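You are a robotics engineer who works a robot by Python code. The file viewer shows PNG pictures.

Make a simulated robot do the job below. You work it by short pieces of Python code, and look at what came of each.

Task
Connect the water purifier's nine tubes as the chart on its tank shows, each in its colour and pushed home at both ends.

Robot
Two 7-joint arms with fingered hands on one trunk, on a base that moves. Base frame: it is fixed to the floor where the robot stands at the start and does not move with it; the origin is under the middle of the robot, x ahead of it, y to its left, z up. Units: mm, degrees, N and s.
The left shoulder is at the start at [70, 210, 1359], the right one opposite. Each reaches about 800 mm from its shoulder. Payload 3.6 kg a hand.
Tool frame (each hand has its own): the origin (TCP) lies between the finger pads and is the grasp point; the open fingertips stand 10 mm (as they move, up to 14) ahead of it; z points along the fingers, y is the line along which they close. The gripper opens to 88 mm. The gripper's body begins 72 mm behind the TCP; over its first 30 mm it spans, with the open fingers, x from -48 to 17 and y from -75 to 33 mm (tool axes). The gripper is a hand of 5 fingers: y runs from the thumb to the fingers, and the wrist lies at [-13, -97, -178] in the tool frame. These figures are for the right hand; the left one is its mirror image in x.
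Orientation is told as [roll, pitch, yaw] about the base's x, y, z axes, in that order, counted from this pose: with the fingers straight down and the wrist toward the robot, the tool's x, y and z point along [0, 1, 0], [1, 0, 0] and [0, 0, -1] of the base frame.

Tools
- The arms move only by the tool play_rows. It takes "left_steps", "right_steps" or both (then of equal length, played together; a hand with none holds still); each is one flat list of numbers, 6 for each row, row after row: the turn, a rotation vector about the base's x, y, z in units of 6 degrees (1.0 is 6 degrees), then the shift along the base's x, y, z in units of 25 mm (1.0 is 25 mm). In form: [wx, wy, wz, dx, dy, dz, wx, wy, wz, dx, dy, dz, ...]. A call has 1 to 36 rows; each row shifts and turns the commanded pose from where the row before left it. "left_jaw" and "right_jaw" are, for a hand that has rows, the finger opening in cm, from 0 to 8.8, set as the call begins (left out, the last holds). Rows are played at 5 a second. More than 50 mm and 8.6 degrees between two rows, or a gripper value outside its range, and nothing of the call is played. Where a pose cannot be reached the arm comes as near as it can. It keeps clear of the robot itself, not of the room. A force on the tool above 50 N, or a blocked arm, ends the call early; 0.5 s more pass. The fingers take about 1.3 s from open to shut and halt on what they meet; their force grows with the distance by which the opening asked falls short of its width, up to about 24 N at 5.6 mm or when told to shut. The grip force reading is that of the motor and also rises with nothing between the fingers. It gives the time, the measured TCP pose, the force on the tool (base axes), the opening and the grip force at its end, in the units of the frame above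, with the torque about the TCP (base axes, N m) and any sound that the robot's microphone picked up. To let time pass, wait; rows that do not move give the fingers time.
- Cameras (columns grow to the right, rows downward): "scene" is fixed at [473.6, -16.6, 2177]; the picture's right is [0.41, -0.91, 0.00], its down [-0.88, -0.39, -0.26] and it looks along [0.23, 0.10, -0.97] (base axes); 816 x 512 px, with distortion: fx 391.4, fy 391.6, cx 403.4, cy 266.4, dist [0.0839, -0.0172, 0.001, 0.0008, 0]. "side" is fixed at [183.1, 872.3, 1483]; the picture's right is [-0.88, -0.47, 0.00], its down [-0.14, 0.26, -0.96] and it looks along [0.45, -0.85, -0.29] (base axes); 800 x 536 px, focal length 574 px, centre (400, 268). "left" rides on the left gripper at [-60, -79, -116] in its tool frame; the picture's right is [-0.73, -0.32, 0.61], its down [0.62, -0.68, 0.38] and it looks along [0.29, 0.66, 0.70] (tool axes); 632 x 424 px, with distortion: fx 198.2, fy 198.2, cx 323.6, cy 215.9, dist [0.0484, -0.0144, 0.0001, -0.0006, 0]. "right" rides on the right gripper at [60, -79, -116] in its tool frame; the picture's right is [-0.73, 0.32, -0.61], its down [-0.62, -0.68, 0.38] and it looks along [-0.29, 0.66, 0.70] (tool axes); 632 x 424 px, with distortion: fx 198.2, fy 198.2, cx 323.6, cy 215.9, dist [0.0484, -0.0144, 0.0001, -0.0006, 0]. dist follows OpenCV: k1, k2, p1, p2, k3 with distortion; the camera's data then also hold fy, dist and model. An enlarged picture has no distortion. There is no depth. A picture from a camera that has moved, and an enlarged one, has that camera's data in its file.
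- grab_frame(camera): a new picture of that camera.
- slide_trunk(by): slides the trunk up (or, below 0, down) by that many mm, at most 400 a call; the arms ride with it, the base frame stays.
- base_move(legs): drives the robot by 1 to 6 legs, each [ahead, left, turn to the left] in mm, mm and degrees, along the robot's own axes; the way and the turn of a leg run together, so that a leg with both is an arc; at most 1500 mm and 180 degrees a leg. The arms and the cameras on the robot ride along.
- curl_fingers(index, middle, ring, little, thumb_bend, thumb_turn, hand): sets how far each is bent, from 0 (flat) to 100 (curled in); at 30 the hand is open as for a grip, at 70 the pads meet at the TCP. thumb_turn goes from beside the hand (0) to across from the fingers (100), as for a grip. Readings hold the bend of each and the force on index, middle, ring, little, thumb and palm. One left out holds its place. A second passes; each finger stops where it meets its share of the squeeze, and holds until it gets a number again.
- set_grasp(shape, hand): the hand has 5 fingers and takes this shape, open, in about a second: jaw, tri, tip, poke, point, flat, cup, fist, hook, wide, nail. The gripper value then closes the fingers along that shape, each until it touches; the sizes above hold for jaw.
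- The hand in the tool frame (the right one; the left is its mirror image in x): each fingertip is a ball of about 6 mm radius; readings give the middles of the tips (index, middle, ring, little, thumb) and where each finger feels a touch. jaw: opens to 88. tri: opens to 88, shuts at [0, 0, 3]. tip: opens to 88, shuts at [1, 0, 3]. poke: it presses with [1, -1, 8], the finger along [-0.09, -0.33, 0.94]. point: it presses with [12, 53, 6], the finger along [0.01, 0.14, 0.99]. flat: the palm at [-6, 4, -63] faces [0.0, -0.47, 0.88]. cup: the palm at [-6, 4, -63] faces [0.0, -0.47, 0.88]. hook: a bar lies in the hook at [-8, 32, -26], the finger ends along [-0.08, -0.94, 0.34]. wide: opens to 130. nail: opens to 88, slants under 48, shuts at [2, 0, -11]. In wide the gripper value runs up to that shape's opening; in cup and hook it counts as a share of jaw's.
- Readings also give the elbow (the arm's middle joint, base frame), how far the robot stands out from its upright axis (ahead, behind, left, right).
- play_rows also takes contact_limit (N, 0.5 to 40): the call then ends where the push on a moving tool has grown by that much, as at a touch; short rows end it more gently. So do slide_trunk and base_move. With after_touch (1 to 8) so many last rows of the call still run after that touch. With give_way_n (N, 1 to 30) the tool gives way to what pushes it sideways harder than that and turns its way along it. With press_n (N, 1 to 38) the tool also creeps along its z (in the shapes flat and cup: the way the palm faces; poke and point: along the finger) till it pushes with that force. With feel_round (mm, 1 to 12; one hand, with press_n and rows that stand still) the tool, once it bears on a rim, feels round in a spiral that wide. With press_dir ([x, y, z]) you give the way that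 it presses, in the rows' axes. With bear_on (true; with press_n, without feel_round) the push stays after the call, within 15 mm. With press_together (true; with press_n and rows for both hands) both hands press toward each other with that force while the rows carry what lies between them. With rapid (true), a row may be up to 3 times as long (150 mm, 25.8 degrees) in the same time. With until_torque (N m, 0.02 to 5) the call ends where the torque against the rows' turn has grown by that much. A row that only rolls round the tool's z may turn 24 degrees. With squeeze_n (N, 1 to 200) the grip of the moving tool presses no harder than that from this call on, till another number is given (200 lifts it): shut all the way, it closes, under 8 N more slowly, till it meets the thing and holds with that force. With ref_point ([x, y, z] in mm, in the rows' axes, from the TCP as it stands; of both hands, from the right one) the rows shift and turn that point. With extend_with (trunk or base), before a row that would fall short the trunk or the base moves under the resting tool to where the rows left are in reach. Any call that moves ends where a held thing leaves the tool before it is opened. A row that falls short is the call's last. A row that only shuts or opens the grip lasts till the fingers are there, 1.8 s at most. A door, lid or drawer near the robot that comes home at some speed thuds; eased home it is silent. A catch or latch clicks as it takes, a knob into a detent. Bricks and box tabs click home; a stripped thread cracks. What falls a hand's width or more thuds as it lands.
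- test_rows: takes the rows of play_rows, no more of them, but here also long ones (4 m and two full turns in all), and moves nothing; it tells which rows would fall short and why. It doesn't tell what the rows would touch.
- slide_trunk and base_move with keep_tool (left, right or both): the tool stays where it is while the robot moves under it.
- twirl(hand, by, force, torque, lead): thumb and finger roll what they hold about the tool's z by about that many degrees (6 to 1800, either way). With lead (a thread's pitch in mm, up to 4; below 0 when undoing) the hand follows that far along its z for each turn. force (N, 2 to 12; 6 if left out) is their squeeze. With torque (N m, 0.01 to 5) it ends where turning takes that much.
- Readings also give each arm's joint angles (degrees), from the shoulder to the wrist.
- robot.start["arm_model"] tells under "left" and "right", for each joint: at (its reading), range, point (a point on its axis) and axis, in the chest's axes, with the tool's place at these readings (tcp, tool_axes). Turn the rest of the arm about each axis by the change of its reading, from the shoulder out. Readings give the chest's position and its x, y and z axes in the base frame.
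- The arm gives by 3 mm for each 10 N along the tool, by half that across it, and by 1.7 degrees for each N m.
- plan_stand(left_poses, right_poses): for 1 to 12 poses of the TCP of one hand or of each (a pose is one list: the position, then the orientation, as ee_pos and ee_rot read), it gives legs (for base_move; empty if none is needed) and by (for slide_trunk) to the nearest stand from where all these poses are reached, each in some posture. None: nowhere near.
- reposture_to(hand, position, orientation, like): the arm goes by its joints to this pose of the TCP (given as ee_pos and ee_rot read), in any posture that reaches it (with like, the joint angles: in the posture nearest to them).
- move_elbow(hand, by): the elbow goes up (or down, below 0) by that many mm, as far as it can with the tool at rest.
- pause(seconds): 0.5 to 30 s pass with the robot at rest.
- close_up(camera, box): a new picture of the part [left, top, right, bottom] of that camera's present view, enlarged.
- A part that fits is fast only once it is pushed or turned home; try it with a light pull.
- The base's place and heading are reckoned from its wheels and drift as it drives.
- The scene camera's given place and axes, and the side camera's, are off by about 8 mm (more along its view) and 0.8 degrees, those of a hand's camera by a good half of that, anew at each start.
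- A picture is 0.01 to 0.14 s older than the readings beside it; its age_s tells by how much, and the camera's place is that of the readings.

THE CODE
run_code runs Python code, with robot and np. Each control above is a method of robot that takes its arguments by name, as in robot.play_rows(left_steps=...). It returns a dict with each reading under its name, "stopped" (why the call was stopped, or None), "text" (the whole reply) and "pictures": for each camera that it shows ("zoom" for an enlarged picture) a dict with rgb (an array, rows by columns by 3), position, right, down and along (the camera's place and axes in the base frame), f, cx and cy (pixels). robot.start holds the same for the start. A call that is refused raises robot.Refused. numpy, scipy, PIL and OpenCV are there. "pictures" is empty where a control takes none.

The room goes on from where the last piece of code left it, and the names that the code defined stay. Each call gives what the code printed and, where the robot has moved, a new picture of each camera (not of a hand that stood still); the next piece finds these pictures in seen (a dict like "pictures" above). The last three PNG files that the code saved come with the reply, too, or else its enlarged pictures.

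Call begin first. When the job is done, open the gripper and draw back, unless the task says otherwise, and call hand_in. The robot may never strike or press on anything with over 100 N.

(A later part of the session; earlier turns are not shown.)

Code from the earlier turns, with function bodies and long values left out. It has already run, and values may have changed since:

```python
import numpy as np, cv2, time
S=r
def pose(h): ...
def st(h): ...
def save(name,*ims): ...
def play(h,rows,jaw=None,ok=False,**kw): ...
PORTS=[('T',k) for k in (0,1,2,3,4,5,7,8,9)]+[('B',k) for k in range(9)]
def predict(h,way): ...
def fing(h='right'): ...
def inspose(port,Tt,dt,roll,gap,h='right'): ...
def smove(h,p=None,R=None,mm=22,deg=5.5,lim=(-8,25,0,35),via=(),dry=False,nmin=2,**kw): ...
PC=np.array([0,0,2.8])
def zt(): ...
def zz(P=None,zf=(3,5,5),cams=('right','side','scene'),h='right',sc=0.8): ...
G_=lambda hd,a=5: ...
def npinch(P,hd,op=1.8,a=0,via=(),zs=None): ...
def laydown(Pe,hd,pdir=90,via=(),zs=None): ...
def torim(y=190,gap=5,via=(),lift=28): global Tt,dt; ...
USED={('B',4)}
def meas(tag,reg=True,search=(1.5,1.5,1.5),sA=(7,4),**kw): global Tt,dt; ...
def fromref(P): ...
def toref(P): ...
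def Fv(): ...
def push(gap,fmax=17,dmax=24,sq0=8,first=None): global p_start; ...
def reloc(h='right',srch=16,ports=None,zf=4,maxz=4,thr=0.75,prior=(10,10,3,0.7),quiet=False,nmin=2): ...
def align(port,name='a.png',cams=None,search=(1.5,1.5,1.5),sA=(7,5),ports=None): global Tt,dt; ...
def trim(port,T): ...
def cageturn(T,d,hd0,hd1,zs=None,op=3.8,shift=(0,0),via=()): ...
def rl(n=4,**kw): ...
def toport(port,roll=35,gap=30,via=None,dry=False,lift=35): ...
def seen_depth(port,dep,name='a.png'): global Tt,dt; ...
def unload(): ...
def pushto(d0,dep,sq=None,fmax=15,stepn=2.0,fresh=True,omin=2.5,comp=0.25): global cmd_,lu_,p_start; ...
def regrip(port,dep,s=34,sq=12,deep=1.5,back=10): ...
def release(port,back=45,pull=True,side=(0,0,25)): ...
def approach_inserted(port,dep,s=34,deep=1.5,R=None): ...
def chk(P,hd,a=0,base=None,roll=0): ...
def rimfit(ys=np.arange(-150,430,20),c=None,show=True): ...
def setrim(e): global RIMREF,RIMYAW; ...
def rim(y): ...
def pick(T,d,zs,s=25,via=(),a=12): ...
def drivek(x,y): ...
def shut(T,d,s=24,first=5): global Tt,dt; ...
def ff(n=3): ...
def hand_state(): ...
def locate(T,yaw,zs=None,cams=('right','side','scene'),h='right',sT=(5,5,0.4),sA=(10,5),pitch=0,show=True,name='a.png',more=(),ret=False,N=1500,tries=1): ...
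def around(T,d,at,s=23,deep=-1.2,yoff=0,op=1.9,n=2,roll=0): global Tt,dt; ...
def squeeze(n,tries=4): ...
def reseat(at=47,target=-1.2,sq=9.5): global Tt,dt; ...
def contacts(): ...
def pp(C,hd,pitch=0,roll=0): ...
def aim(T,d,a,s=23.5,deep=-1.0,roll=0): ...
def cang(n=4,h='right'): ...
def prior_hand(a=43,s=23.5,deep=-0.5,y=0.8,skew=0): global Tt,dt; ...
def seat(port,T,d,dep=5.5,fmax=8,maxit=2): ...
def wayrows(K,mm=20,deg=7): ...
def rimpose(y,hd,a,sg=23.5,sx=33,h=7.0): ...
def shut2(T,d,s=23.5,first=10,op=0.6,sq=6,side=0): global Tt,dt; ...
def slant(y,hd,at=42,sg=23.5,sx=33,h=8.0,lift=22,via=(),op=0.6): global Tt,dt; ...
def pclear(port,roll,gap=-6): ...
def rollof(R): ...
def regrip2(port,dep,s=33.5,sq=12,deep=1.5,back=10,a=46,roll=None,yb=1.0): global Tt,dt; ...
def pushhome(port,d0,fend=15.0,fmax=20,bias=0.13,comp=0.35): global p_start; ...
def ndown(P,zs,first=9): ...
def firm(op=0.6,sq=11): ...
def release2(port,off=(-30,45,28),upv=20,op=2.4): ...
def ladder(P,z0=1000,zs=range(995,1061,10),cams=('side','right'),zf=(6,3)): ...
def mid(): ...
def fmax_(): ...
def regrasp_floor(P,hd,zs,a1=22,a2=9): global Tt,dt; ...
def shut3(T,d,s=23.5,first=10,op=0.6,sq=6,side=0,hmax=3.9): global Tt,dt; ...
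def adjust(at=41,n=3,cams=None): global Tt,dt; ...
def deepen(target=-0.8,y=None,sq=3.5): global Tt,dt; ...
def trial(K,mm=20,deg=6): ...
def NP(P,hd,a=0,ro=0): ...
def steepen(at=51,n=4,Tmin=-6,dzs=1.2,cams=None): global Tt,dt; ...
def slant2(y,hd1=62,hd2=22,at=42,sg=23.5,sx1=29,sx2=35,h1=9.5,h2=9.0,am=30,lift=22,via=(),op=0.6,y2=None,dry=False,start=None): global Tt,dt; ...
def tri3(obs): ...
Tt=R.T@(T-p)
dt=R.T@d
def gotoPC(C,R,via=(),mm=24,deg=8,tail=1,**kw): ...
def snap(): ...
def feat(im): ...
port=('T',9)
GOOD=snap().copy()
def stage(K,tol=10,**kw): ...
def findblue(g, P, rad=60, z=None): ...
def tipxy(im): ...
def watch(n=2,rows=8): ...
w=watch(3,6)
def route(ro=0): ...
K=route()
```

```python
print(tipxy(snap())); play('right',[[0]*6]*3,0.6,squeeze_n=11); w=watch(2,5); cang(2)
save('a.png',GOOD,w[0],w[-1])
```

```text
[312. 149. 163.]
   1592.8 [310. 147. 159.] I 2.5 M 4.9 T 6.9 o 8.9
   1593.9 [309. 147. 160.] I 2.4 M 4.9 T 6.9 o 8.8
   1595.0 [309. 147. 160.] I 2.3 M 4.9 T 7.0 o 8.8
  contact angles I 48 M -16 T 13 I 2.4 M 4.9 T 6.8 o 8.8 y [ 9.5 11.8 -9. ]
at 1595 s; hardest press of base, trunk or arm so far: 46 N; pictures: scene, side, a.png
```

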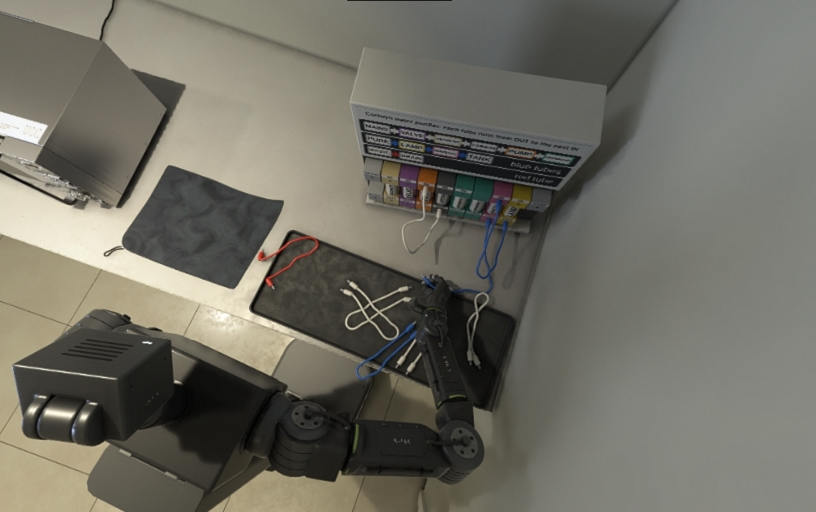

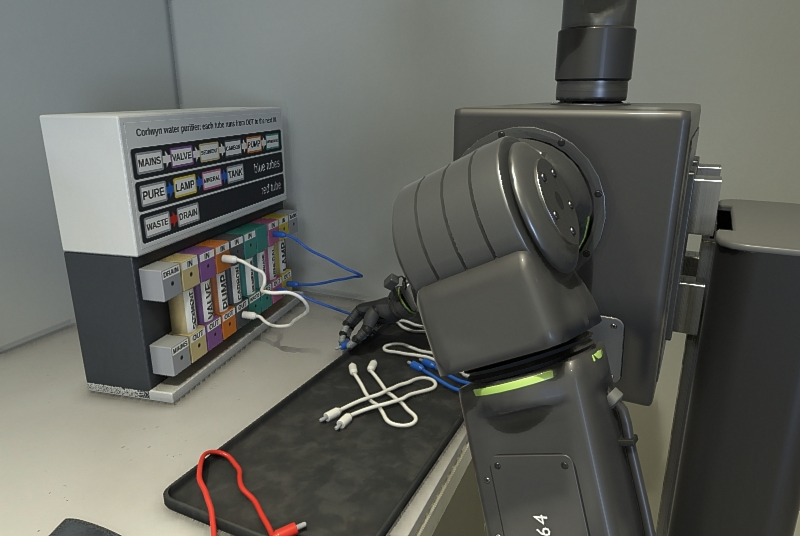

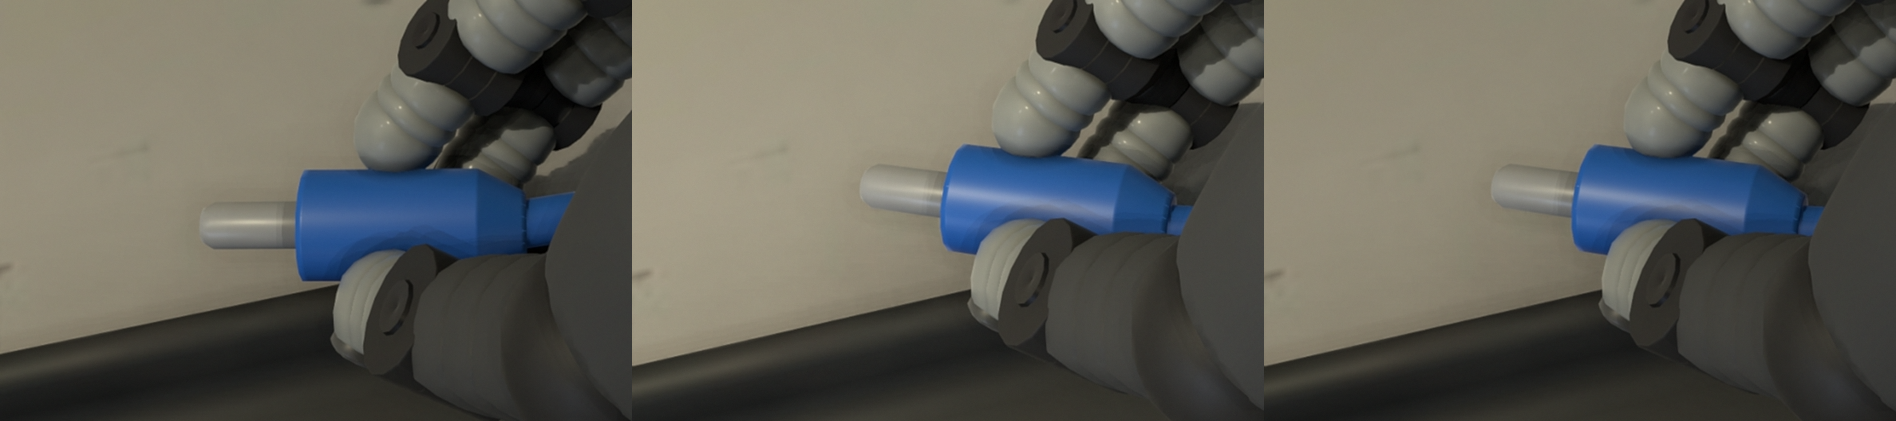

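```python
def bgap(im):
    f=im.astype(np.float32); m=((f[...,2]-f[...,0])>22)&((f[...,2]-f[...,1])>10)
    return int(np.min(m[110:300,370:440].sum(0)))
print(bgap(GOOD),bgap(snap()))
def pressrim(goal=82,fmax=7,n=6,sq=4.5):
    play('right',[[0,0,0,0,0,-1.5/25]]*2+[[0]*6]*2,0.6,squeeze_n=sq)
    for k in range(n):
        s=snap(); gp=bgap(s); F=Fv(); print('  ',gp,tipxy(s),ff(),F)
        if gp>=goal or F[2]>fmax: break
        play('right',[[0,0,0,0,0,-1.0/25]]+[[0]*6]*3)
    return s
s=pressrim(); save('a.png',GOOD,s)
```

```text
76 62
   62 [311. 151. 165.] I 0.8 M 3.1 T 3.3 o 8.8 [-0.06 -0.15 -0.21]
   63 [311. 152. 164.] I 0.8 M 3.1 T 3.3 o 8.8 [ 0.12  0.14 -0.47]
   65 [310. 149. 162.] I 1.3 M 2.9 T 3.4 o 8.8 [0.68 0.09 1.04]
   66 [310. 143. 158.] I 1.9 M 3.0 T 4.7 o 9.2 [ 0.38 -0.2   3.08]
   70 [308. 138. 154.] I 2.7 M 2.6 T 4.9 o 9.2 [ 0.45 -0.12  4.69]
   70 [308.   138.   153.03] I 2.7 M 2.7 T 4.9 o 9.2 [ 0.49 -0.38  5.79]
at 1602 s; hardest press of base, trunk or arm so far: 46 N; pictures: scene, right, side, a.png
```

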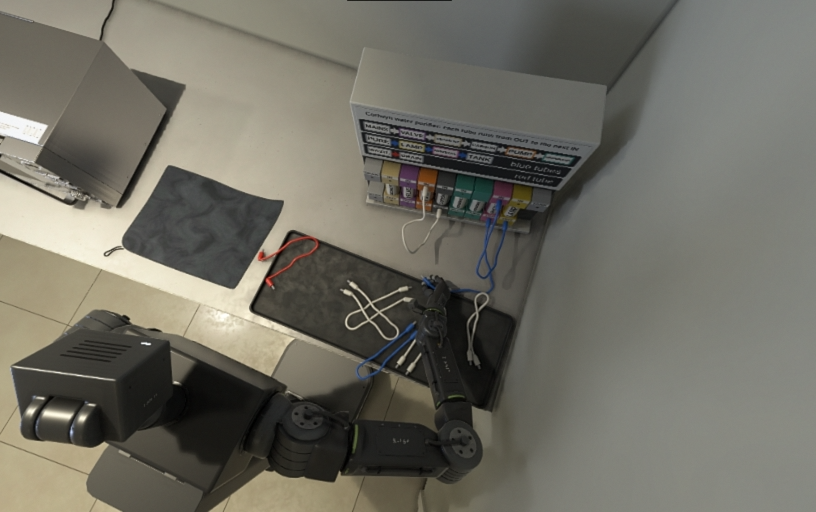

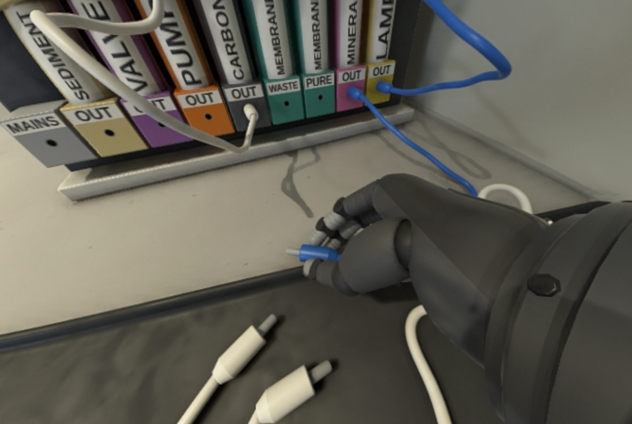

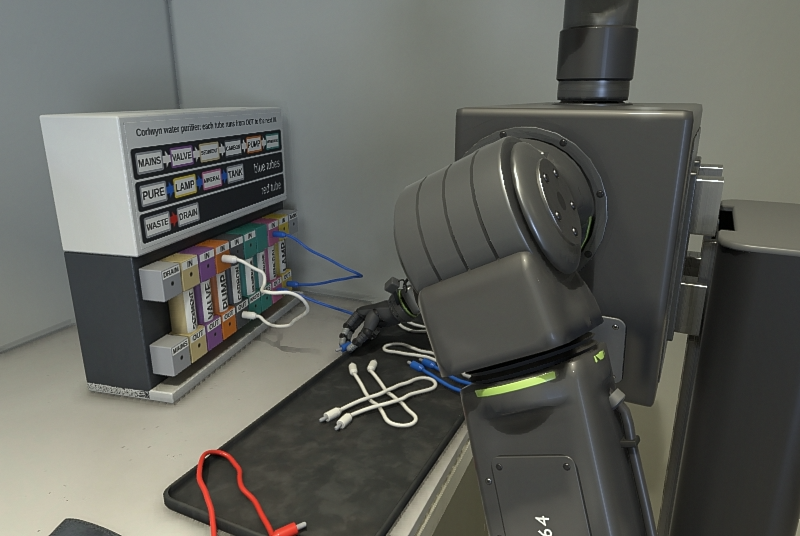

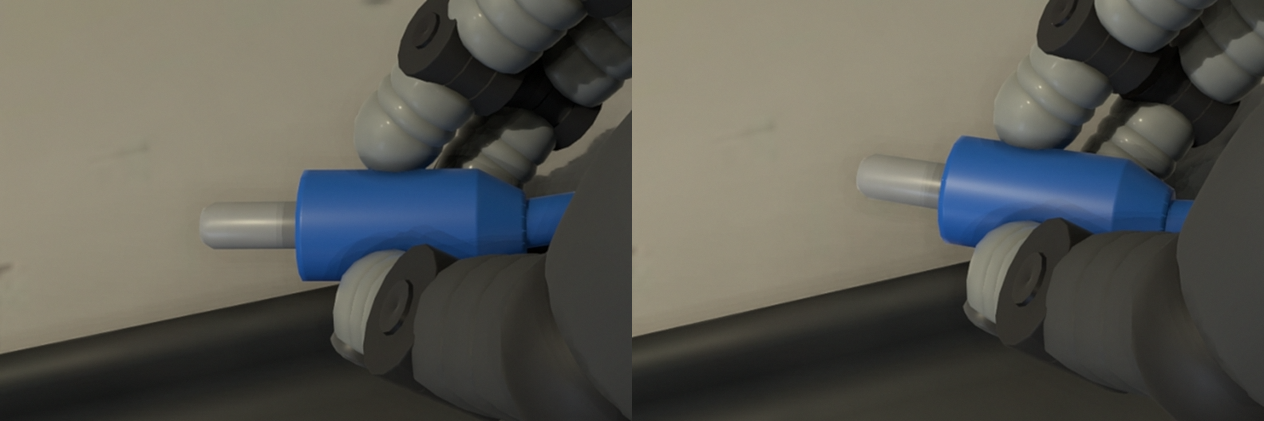

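```python
fing(); print(Fv(),bgap(snap()))
for sq in (3.5,2.5):
    if bgap(snap())>=78: break
    play('right',[[0]*6]*4,0.6,squeeze_n=sq); s=snap(); print(sq,bgap(s),tipxy(s),ff(),Fv())
save('a.png',GOOD,snap())
```

```text
tips [[8.0, 11.2, 2.6], [-7.3, 12.3, 3.7], [0.8, -9.7, 1.5]] touch [[6.3, 8.0, 3.5], [-5.5, 7.9, 2.0], [1.0, -5.4, 2.8]] f [3.5, 2.2, 0.1, 0.0, 5.4, 0.0] open 9.6 grip 4.8 t 1602.1
[-0.2  -0.62  7.26] 73
3.5 82 [308. 128. 141.] I 2.3 M 2.1 T 3.2 o 8.7 [ 0.19 -0.39  6.05]
at 1603 s; hardest press of base, trunk or arm so far: 46 N; pictures: scene, side, a.png
```

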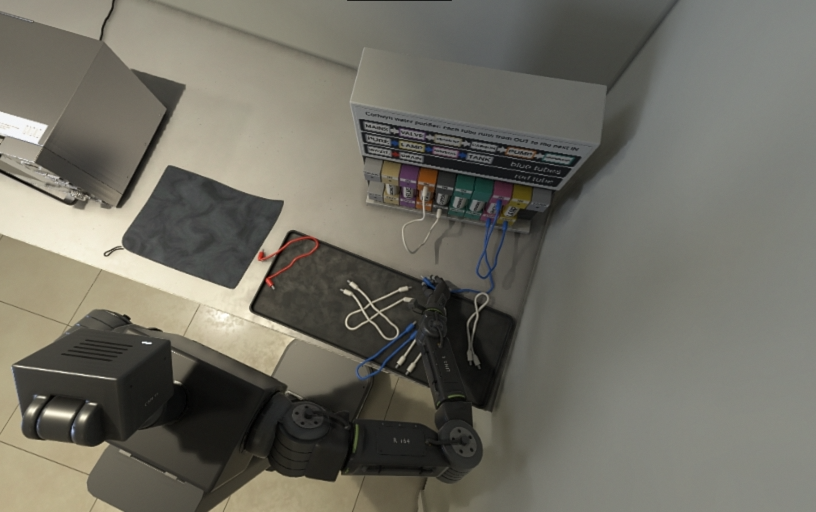

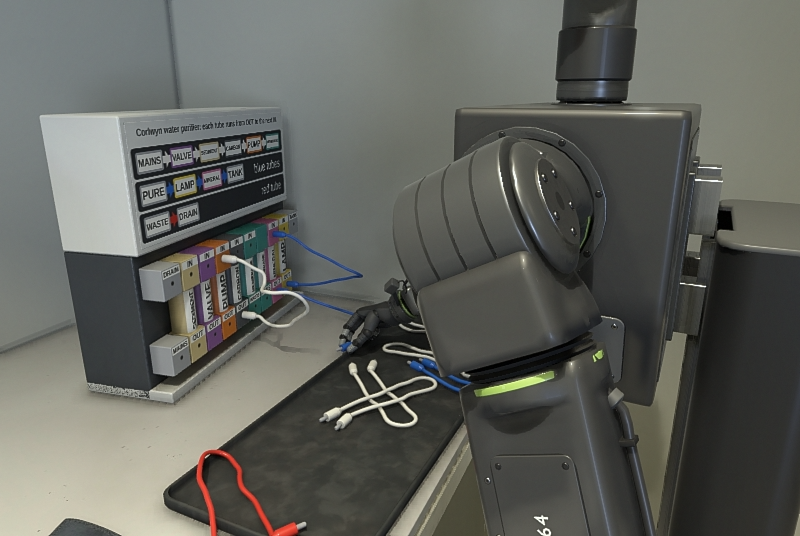

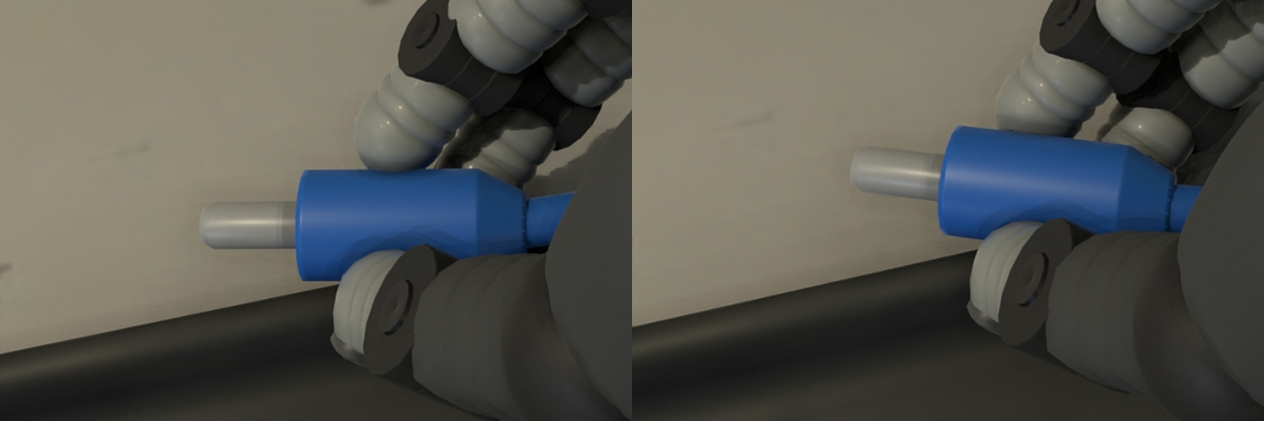

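```python
play('right',[[0,0,0,0,0,2/25]]*2+[[0,0,0,0,0,3/25]]*2+[[0]*6],0.6,squeeze_n=4.5); s=snap(); print(bgap(s),tipxy(s),ff())
play('right',[[0]*6]*3,0.6,squeeze_n=11); w=watch(2,5); print([bgap(x) for x in w]); cang(2)
save('a.png',GOOD,s,w[-1])
```

```text
78 [308. 137. 150.] I 1.8 M 2.4 T 3.4 o 7.3
   1605.8 [306. 136. 149.] I 2.2 M 2.6 T 4.2 o 7.1
   1607.5 [307. 135. 147.] I 2.9 M 3.3 T 5.0 o 6.2
   1609.3 [309.   138.   149.94] I 2.1 M 2.1 T 3.8 o 6.4
[77, 75, 80]
  contact angles I 18 M -45 T -32 I 2.4 M 2.9 T 4.6 o 6.8 y [10.2 10.  -9.8]
at 1610 s; hardest press of base, trunk or arm so far: 46 N; pictures: scene, right, side, a.png
```

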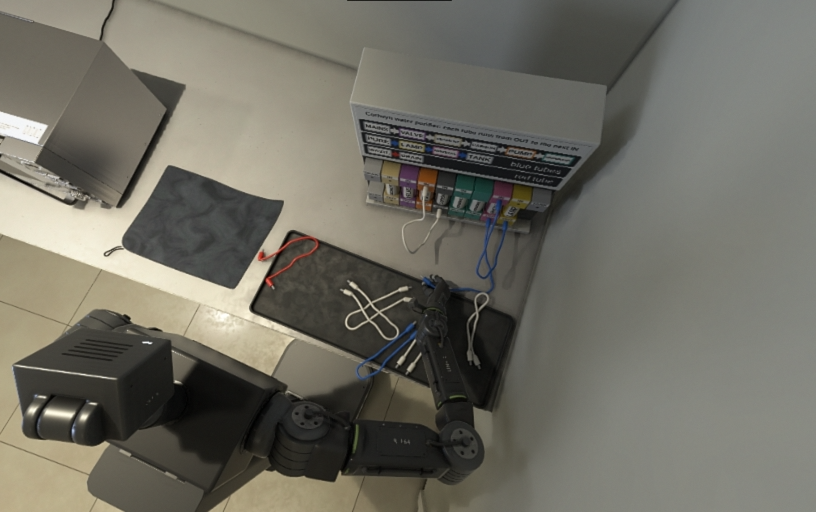

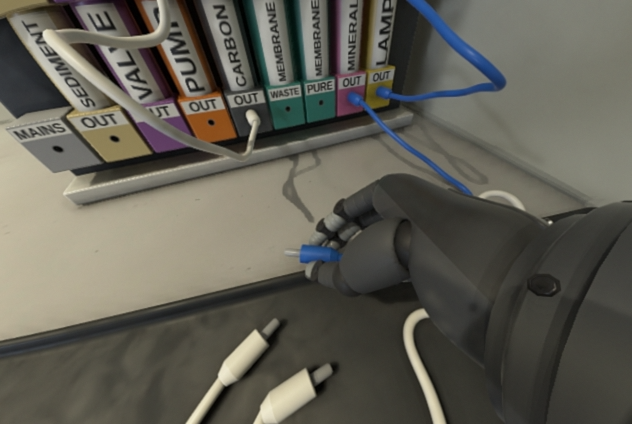

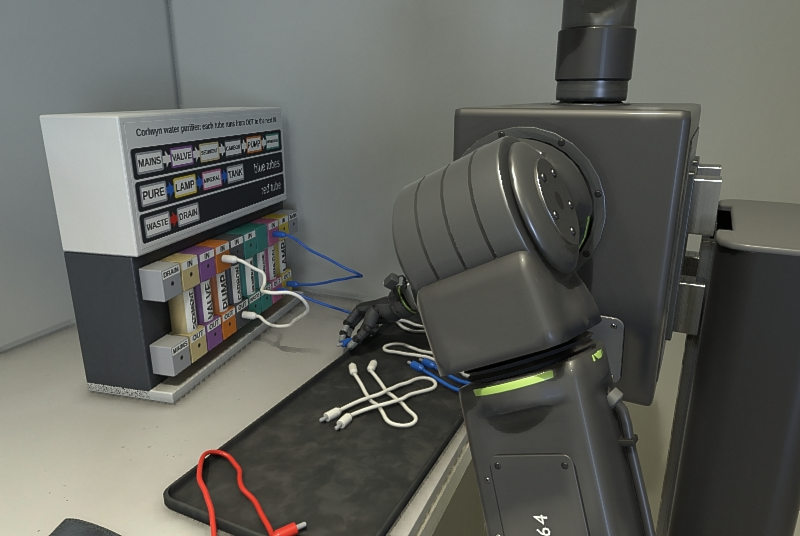

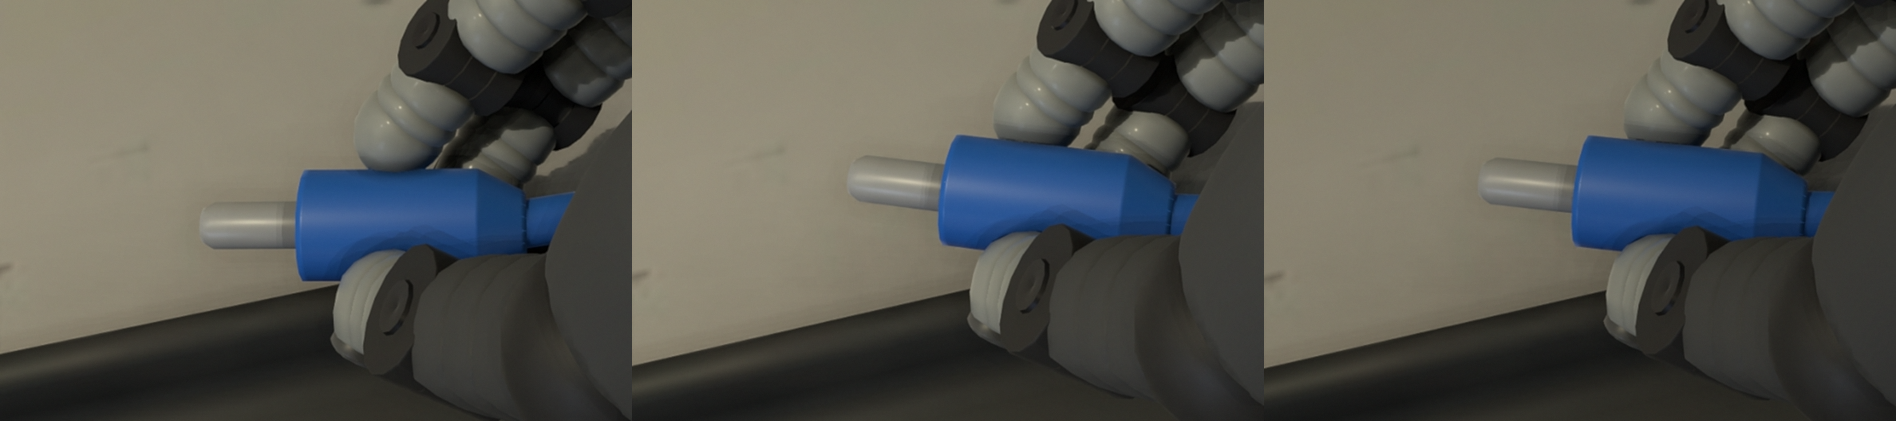

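```python
play('right',[[0]*6]*4,0.0,squeeze_n=10); w=watch(3,5); print([bgap(x) for x in w]); cang(2)
save('a.png',GOOD,w[0],w[-1])
```

```text
1610.9 [308. 137. 148.] I 4.2 M 3.5 T 7.7 o 5.2
   1612.0 [308. 137. 149.] I 4.1 M 3.5 T 7.7 o 5.2
   1613.1 [308.   137.   148.99] I 4.1 M 3.5 T 7.8 o 5.2
   1614.2 [308. 137. 148.] I 4.2 M 3.5 T 7.7 o 5.2
[75, 75, 75, 75]
  contact angles I -6 M -54 T -11 I 4.2 M 3.5 T 7.7 o 5.2 y [10.3  9.2 -9.8]
at 1615 s; hardest press of base, trunk or arm so far: 46 N; pictures: scene, side, a.png
```

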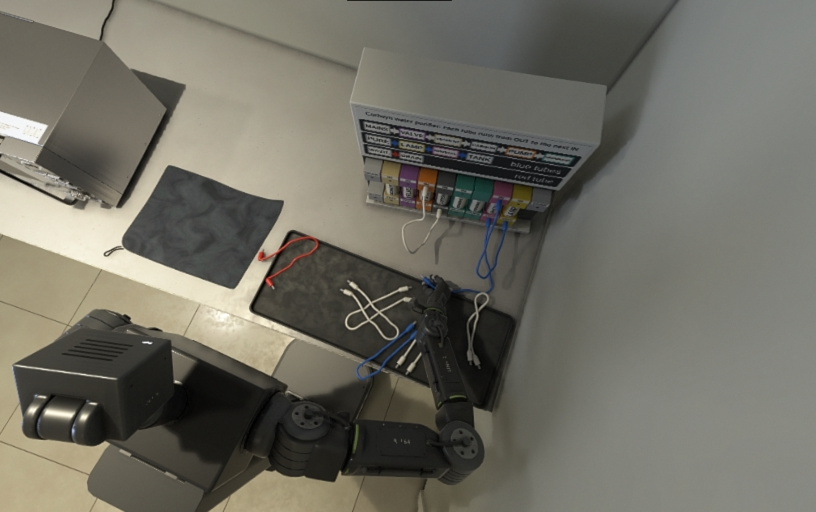

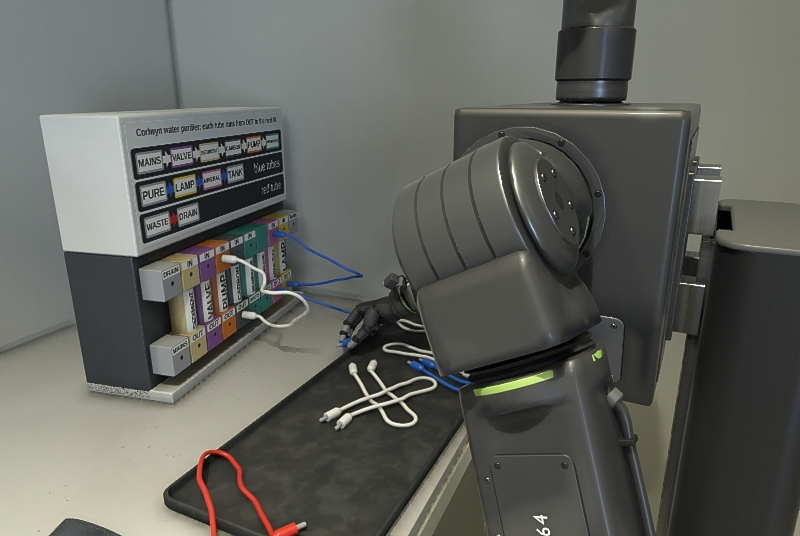

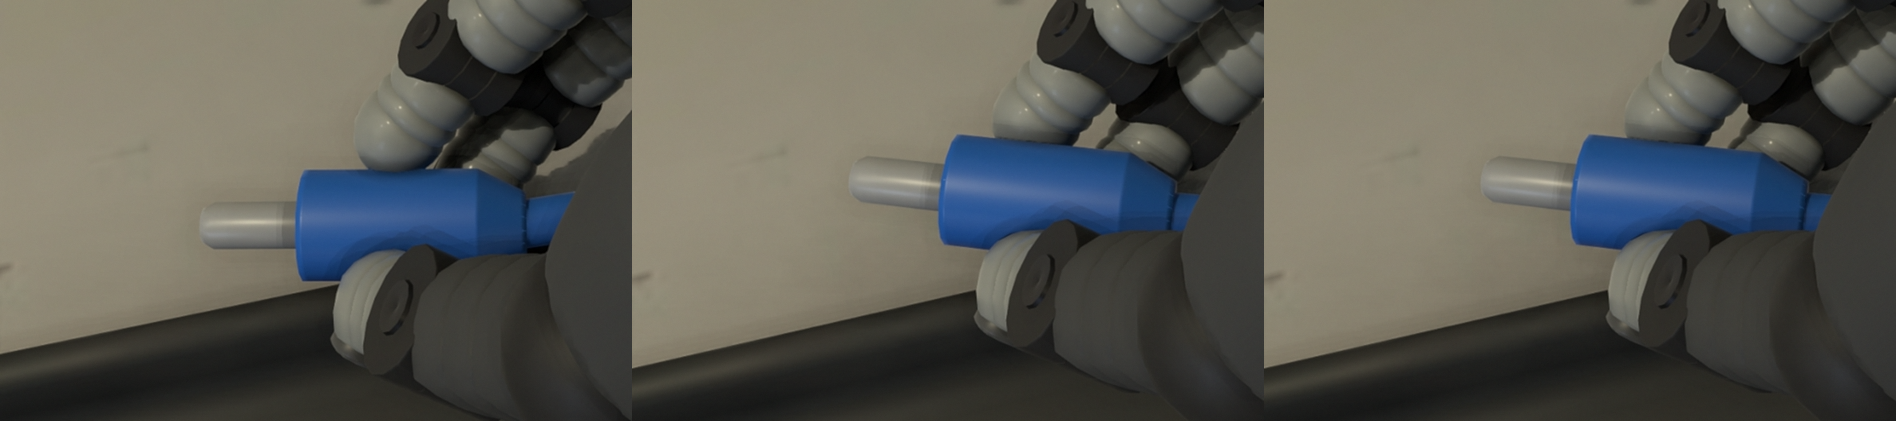

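```python
prior_hand(40,25,0.5,2.5,-7)
im=meas('air',search=(1.2,1.2,1.2),sA=(7,6)); REF=snap(); ref=tipxy(REF); shots=[REF]
def stage(K,tol=9,**kw):
    for k in K:
        smove('right',*k,mm=20,**kw); s=snap(); shots.append(s); t=tipxy(s); print(S['time'],t,bgap(s),ff(),Fv())
        if not (abs(t[1]-ref[1])<tol and abs(t[2]-ref[2])<tol): print('drift!'); return False
    return True
K=[pp((735,-10,1075),56,8),pp((735,-120,1120),32,15),pp((760,-190,1150),18,15)]
ok=stage(K[:2]); save('a.png',*shots[-3:]); save('b.png',*zz([780,-130,1050],zf=(1.2,2.5,3)))
```

```text
reloc [('B3', 0.99), ('B5', 0.96), ('B6', 0.96)] change [ 0.99  0.21  0.82 -0.03] rms 0.04
air t 1614.5 grip 7.2 [4.2, 3.5, 0.1, 0.1, 7.7, 0.0]
fit T [ 745.9    34.74 1023.89] d [ 0.36  0.93 -0.  ] yaw 68.9 pitch -0.0 ['right 39/43/75', 'side 51/60/77', 'scene 37/42/75']
  in hand: tip [19.39 -1.89 18.39] a 42.9 skew -8.6 s 24.8 y 1.8 deep 1.8
1616.1 [309. 138. 146.] 76 I 4.3 M 3.7 T 7.7 o 5.2 [-0.17  0.14 -0.3 ]
1619.1 [310. 137. 145.] 77 I 4.4 M 3.7 T 7.6 o 5.2 [ 0.57 -0.23 -0.3 ]
at 1619 s; hardest press of base, trunk or arm so far: 46 N; pictures: scene, right, side, a.png, b.png
```

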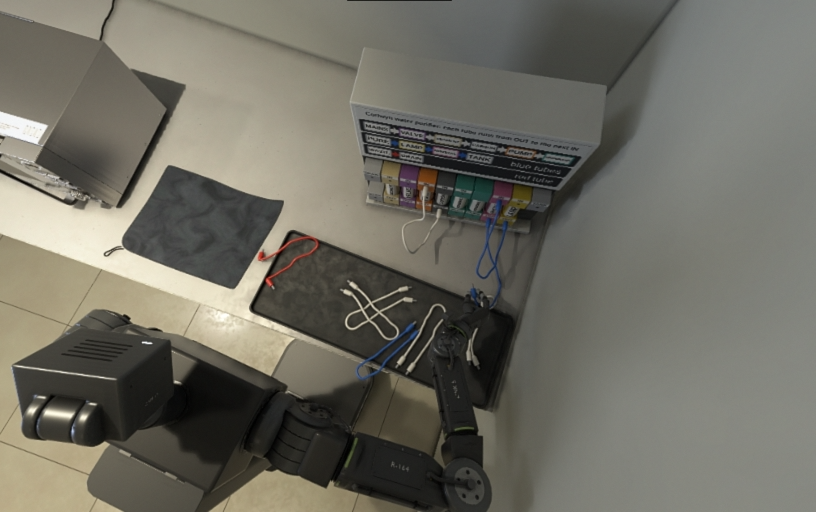

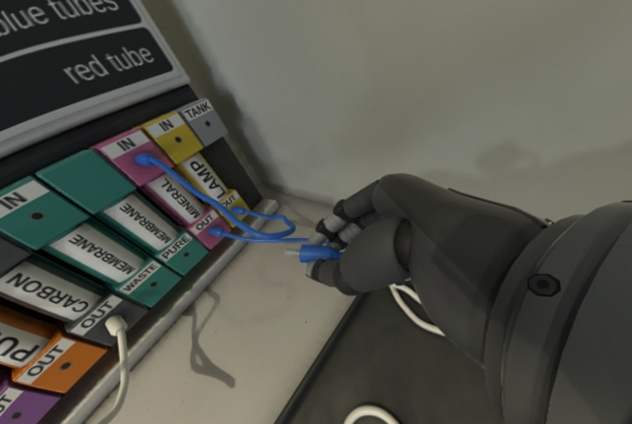

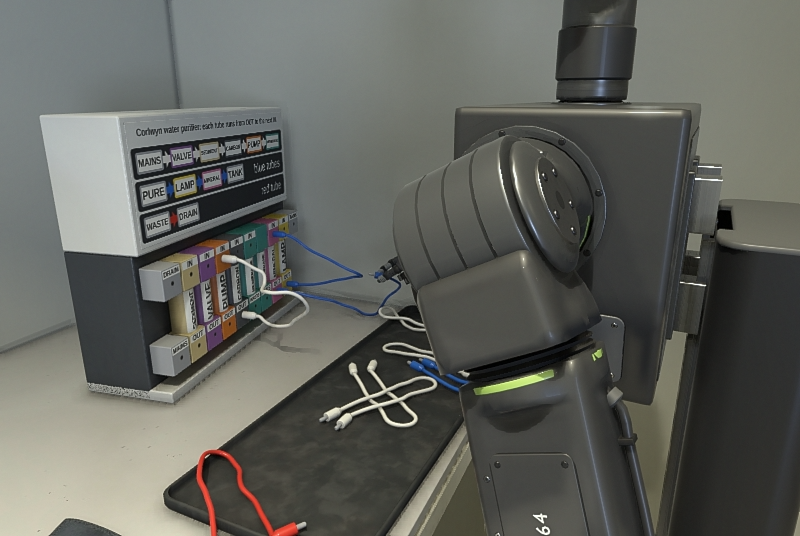

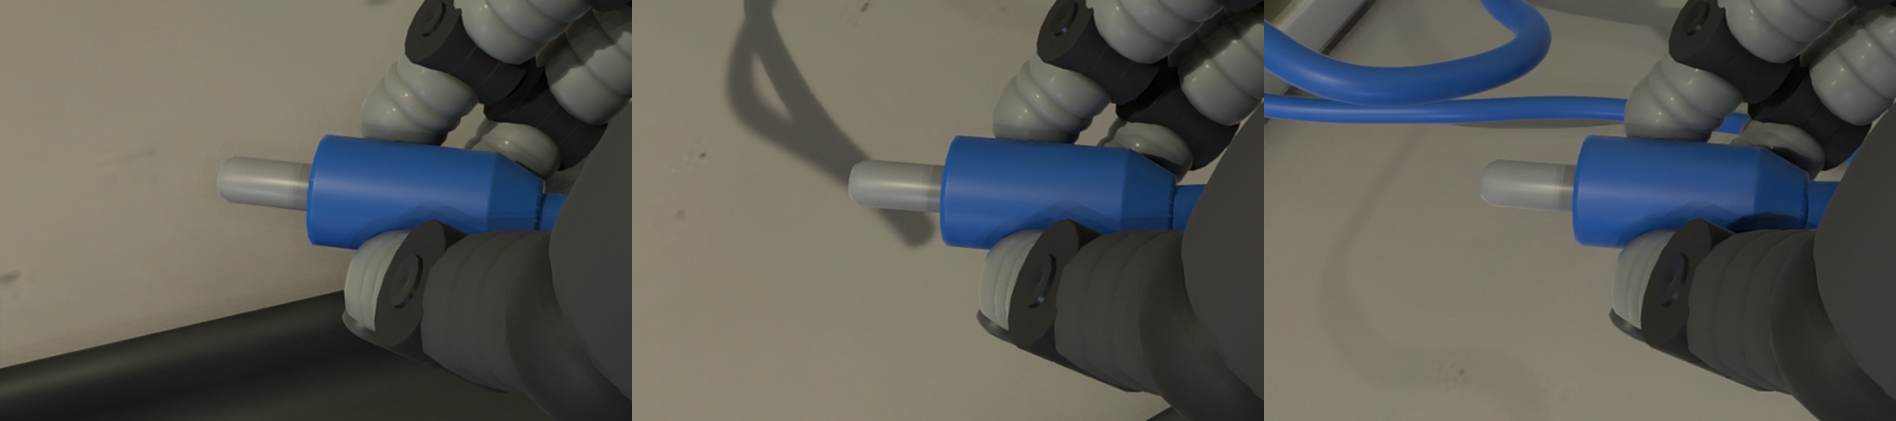

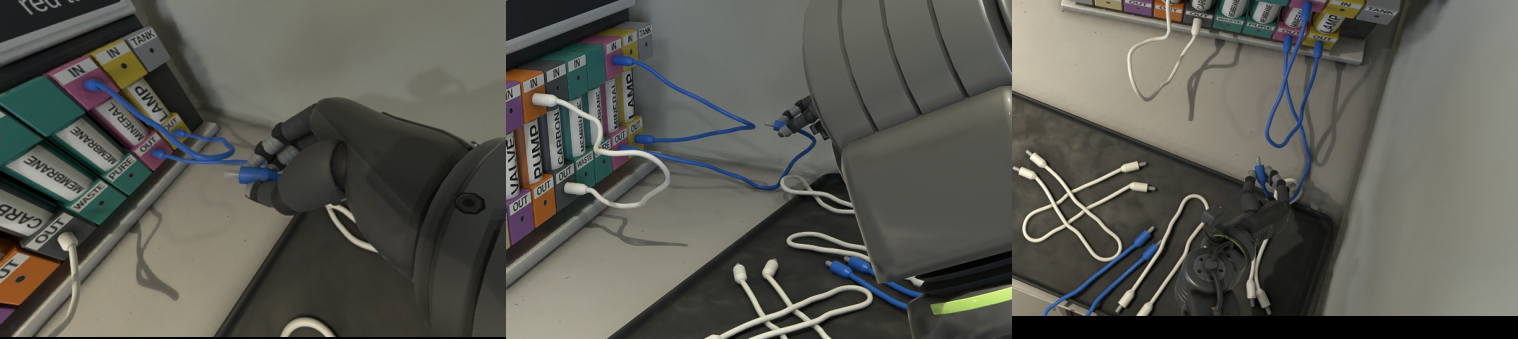

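```python
K2=[K[2],pp((850,-198,1190),14,10,0)]
ok=stage(K2); st('right')
if ok:
    drivek(273,310); s=snap(); print(tipxy(s),ff()); reloc(srch=16,ports=[q for q in PORTS if q not in USED])
save('a.png',*shots[-2:],snap()); save('b.png',*zz([860,-170,1130],zf=(1.2,2.5,3)))
```

```text
>> stopped in row 6 (right hand): the held thing left the tool; the commanded pose is now the measured one
Traceback (most recent call last):
  File "code314", line 5, in stage
    smove('right',*k,mm=20,**kw); s=snap(); shots.append(s); t=tipxy(s); print(S['time'],t,bgap(s),ff(),Fv())
    ~~~~~^^^^^^^^^^^^^^^^^^^^^^^
  File "code66", line 18, in smove
    r=play(h,rows,**kw); guard(h); p1,R1=pose(h); e=np.linalg.norm(p1-p); ea=ang(R1,R)
  File "code9", line 17, in play
    r=upd(robot.play_rows(**a,**kw),ok)
  File "code9", line 11, in upd
    if (r.get('stopped') and not ok) or bad: raise Halt(str(r.get('stopped')))
                                             ^^^^^^^^^^^^^^^^^^^^^^^^^^^^^^^^^
Halt: stopped in row 6 (right hand): the held thing left the tool; the commanded pose is now the measured one
at 1621 s; hardest press of base, trunk or arm so far: 46 N; pictures: scene, right, side
```

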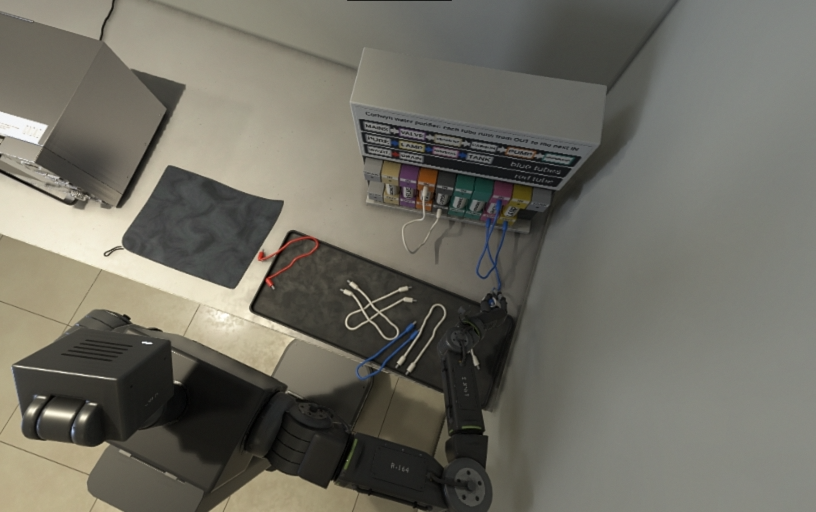

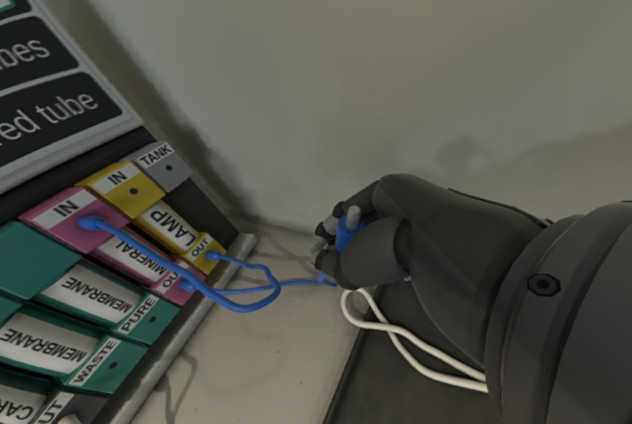

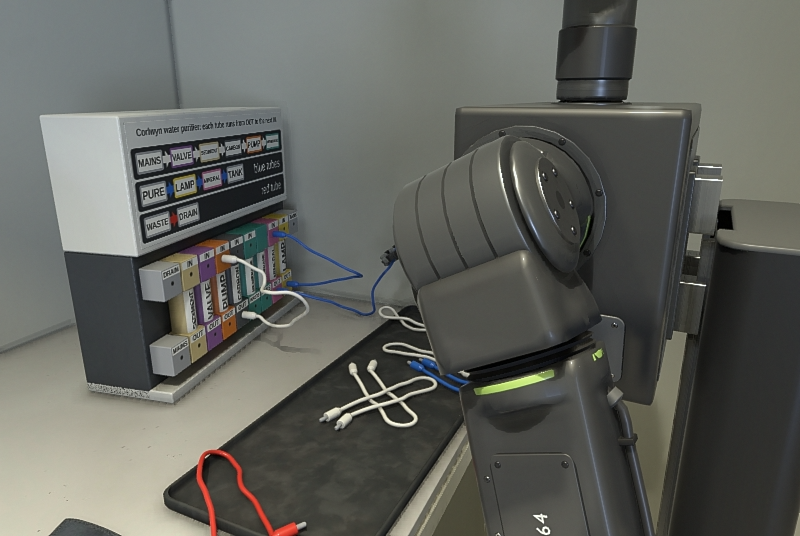

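```python
fing(); im=zz(zf=(3,5,5))
p,R=pose('right')
play('right',wayrows([(p,R),(np.array([740,-110,1115.]),G_(28,50)),(np.array([750,-20,1075.]),G_(50,40)),(np.array([775,10,1045.]),G_(68,28))],mm=16,deg=5)+[[0]*6]*2,ok=True); fing()
save('a.png',*im); save('b.png',*zz(zf=(2.5,5,4)))
```

```text
tips [[7.3, 6.0, 2.4], [-7.9, 4.0, 2.2], [-0.1, -0.6, 0.2]] touch [] f [0.0, 0.0, 0.1, 0.1, 0.2, 0.0] open 4.5 grip 8.6 t 1620.6
  tips [[8.4, 3.0, 4.0], [-7.8, -1.8, 2.8], [0.6, 0.5, 3.1]] touch [[8.2, 9.8, -35.6], [7.8, -6.3, -41.1]] f [1.0, 0.1, 0.1, 0.0, 0.6, 0.0] open 0.0 grip 4.5 t 1625.7
at 1626 s; hardest press of base, trunk or arm so far: 46 N; pictures: scene, right, side, a.png, b.png
```

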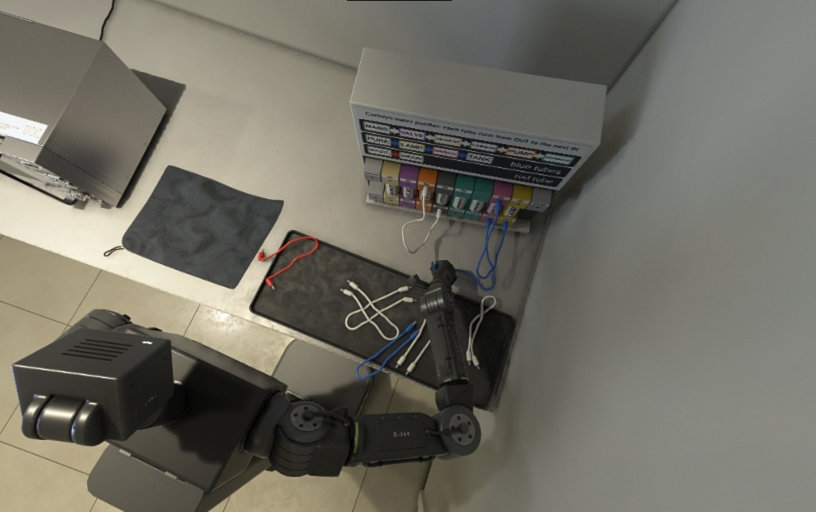

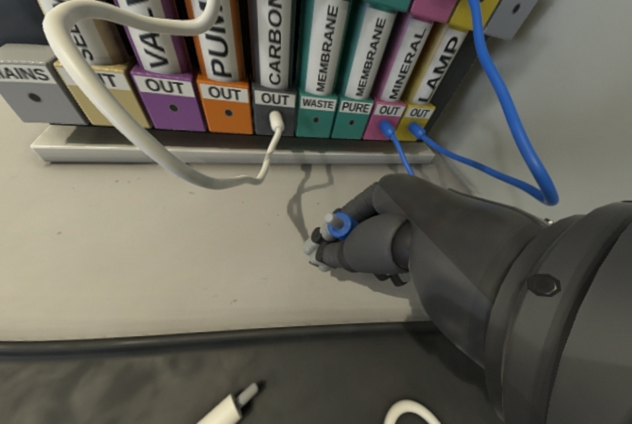

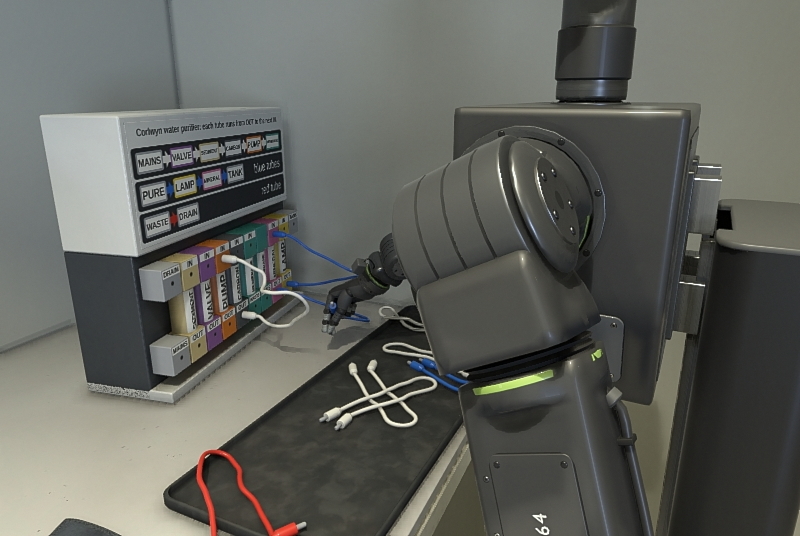

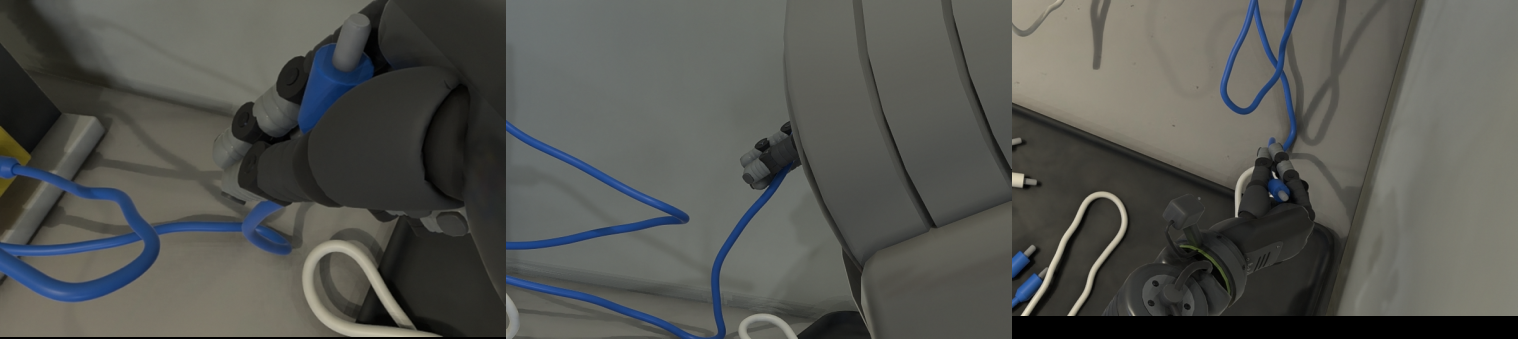

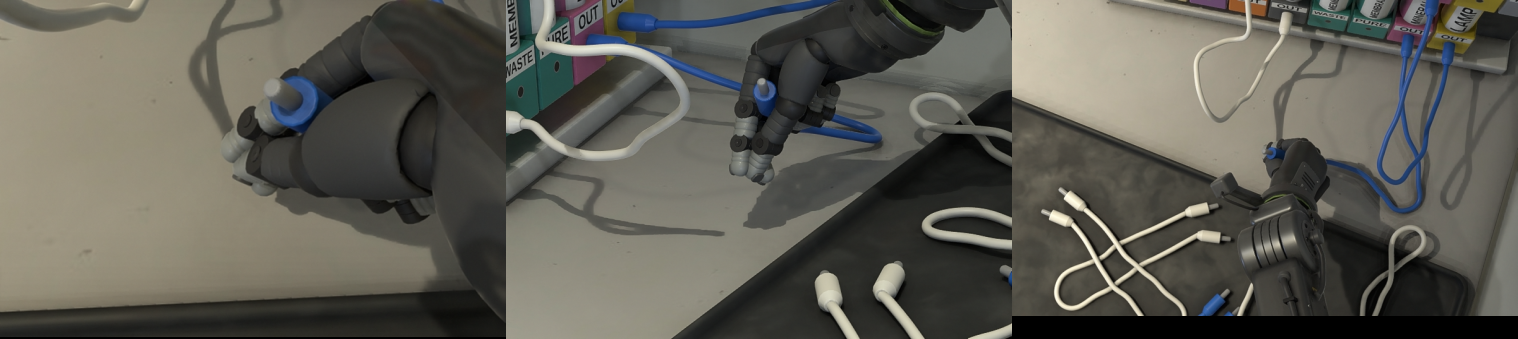

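```python
R1=G_(80,12); p1=np.array([783,8,zt()+14])-R1@PC
smove('right',p1,R1,mm=12,ok=True)
play('right',[[0]*6]*3,1.8,ok=True); play('right',[[0]*6]*4,2.6,ok=True); play('right',[[0]*6]*3,3.4,ok=True); fing()
play('right',[[0,0,0,0,0,6/25]]*5+[[0]*6]*2); rl()
save('a.png',*zz([790,15,996],zf=(3,6,6)))
```

```text
tips [[7.6, 23.4, 3.9], [-6.5, 23.1, 2.5], [0.3, -23.4, 3.0]] touch [] f [0.2, 0.0, 0.0, 0.0, 0.0, 0.0] open 32.1 grip 0.0 t 1632.0
reloc [('B3', 0.98), ('B2', 0.96), ('B5', 0.96), ('B6', 0.96)] change [-1.59  1.23 -0.63  0.01] rms 0.02
at 1634 s; hardest press of base, trunk or arm so far: 46 N; pictures: scene, right, side, a.png
```

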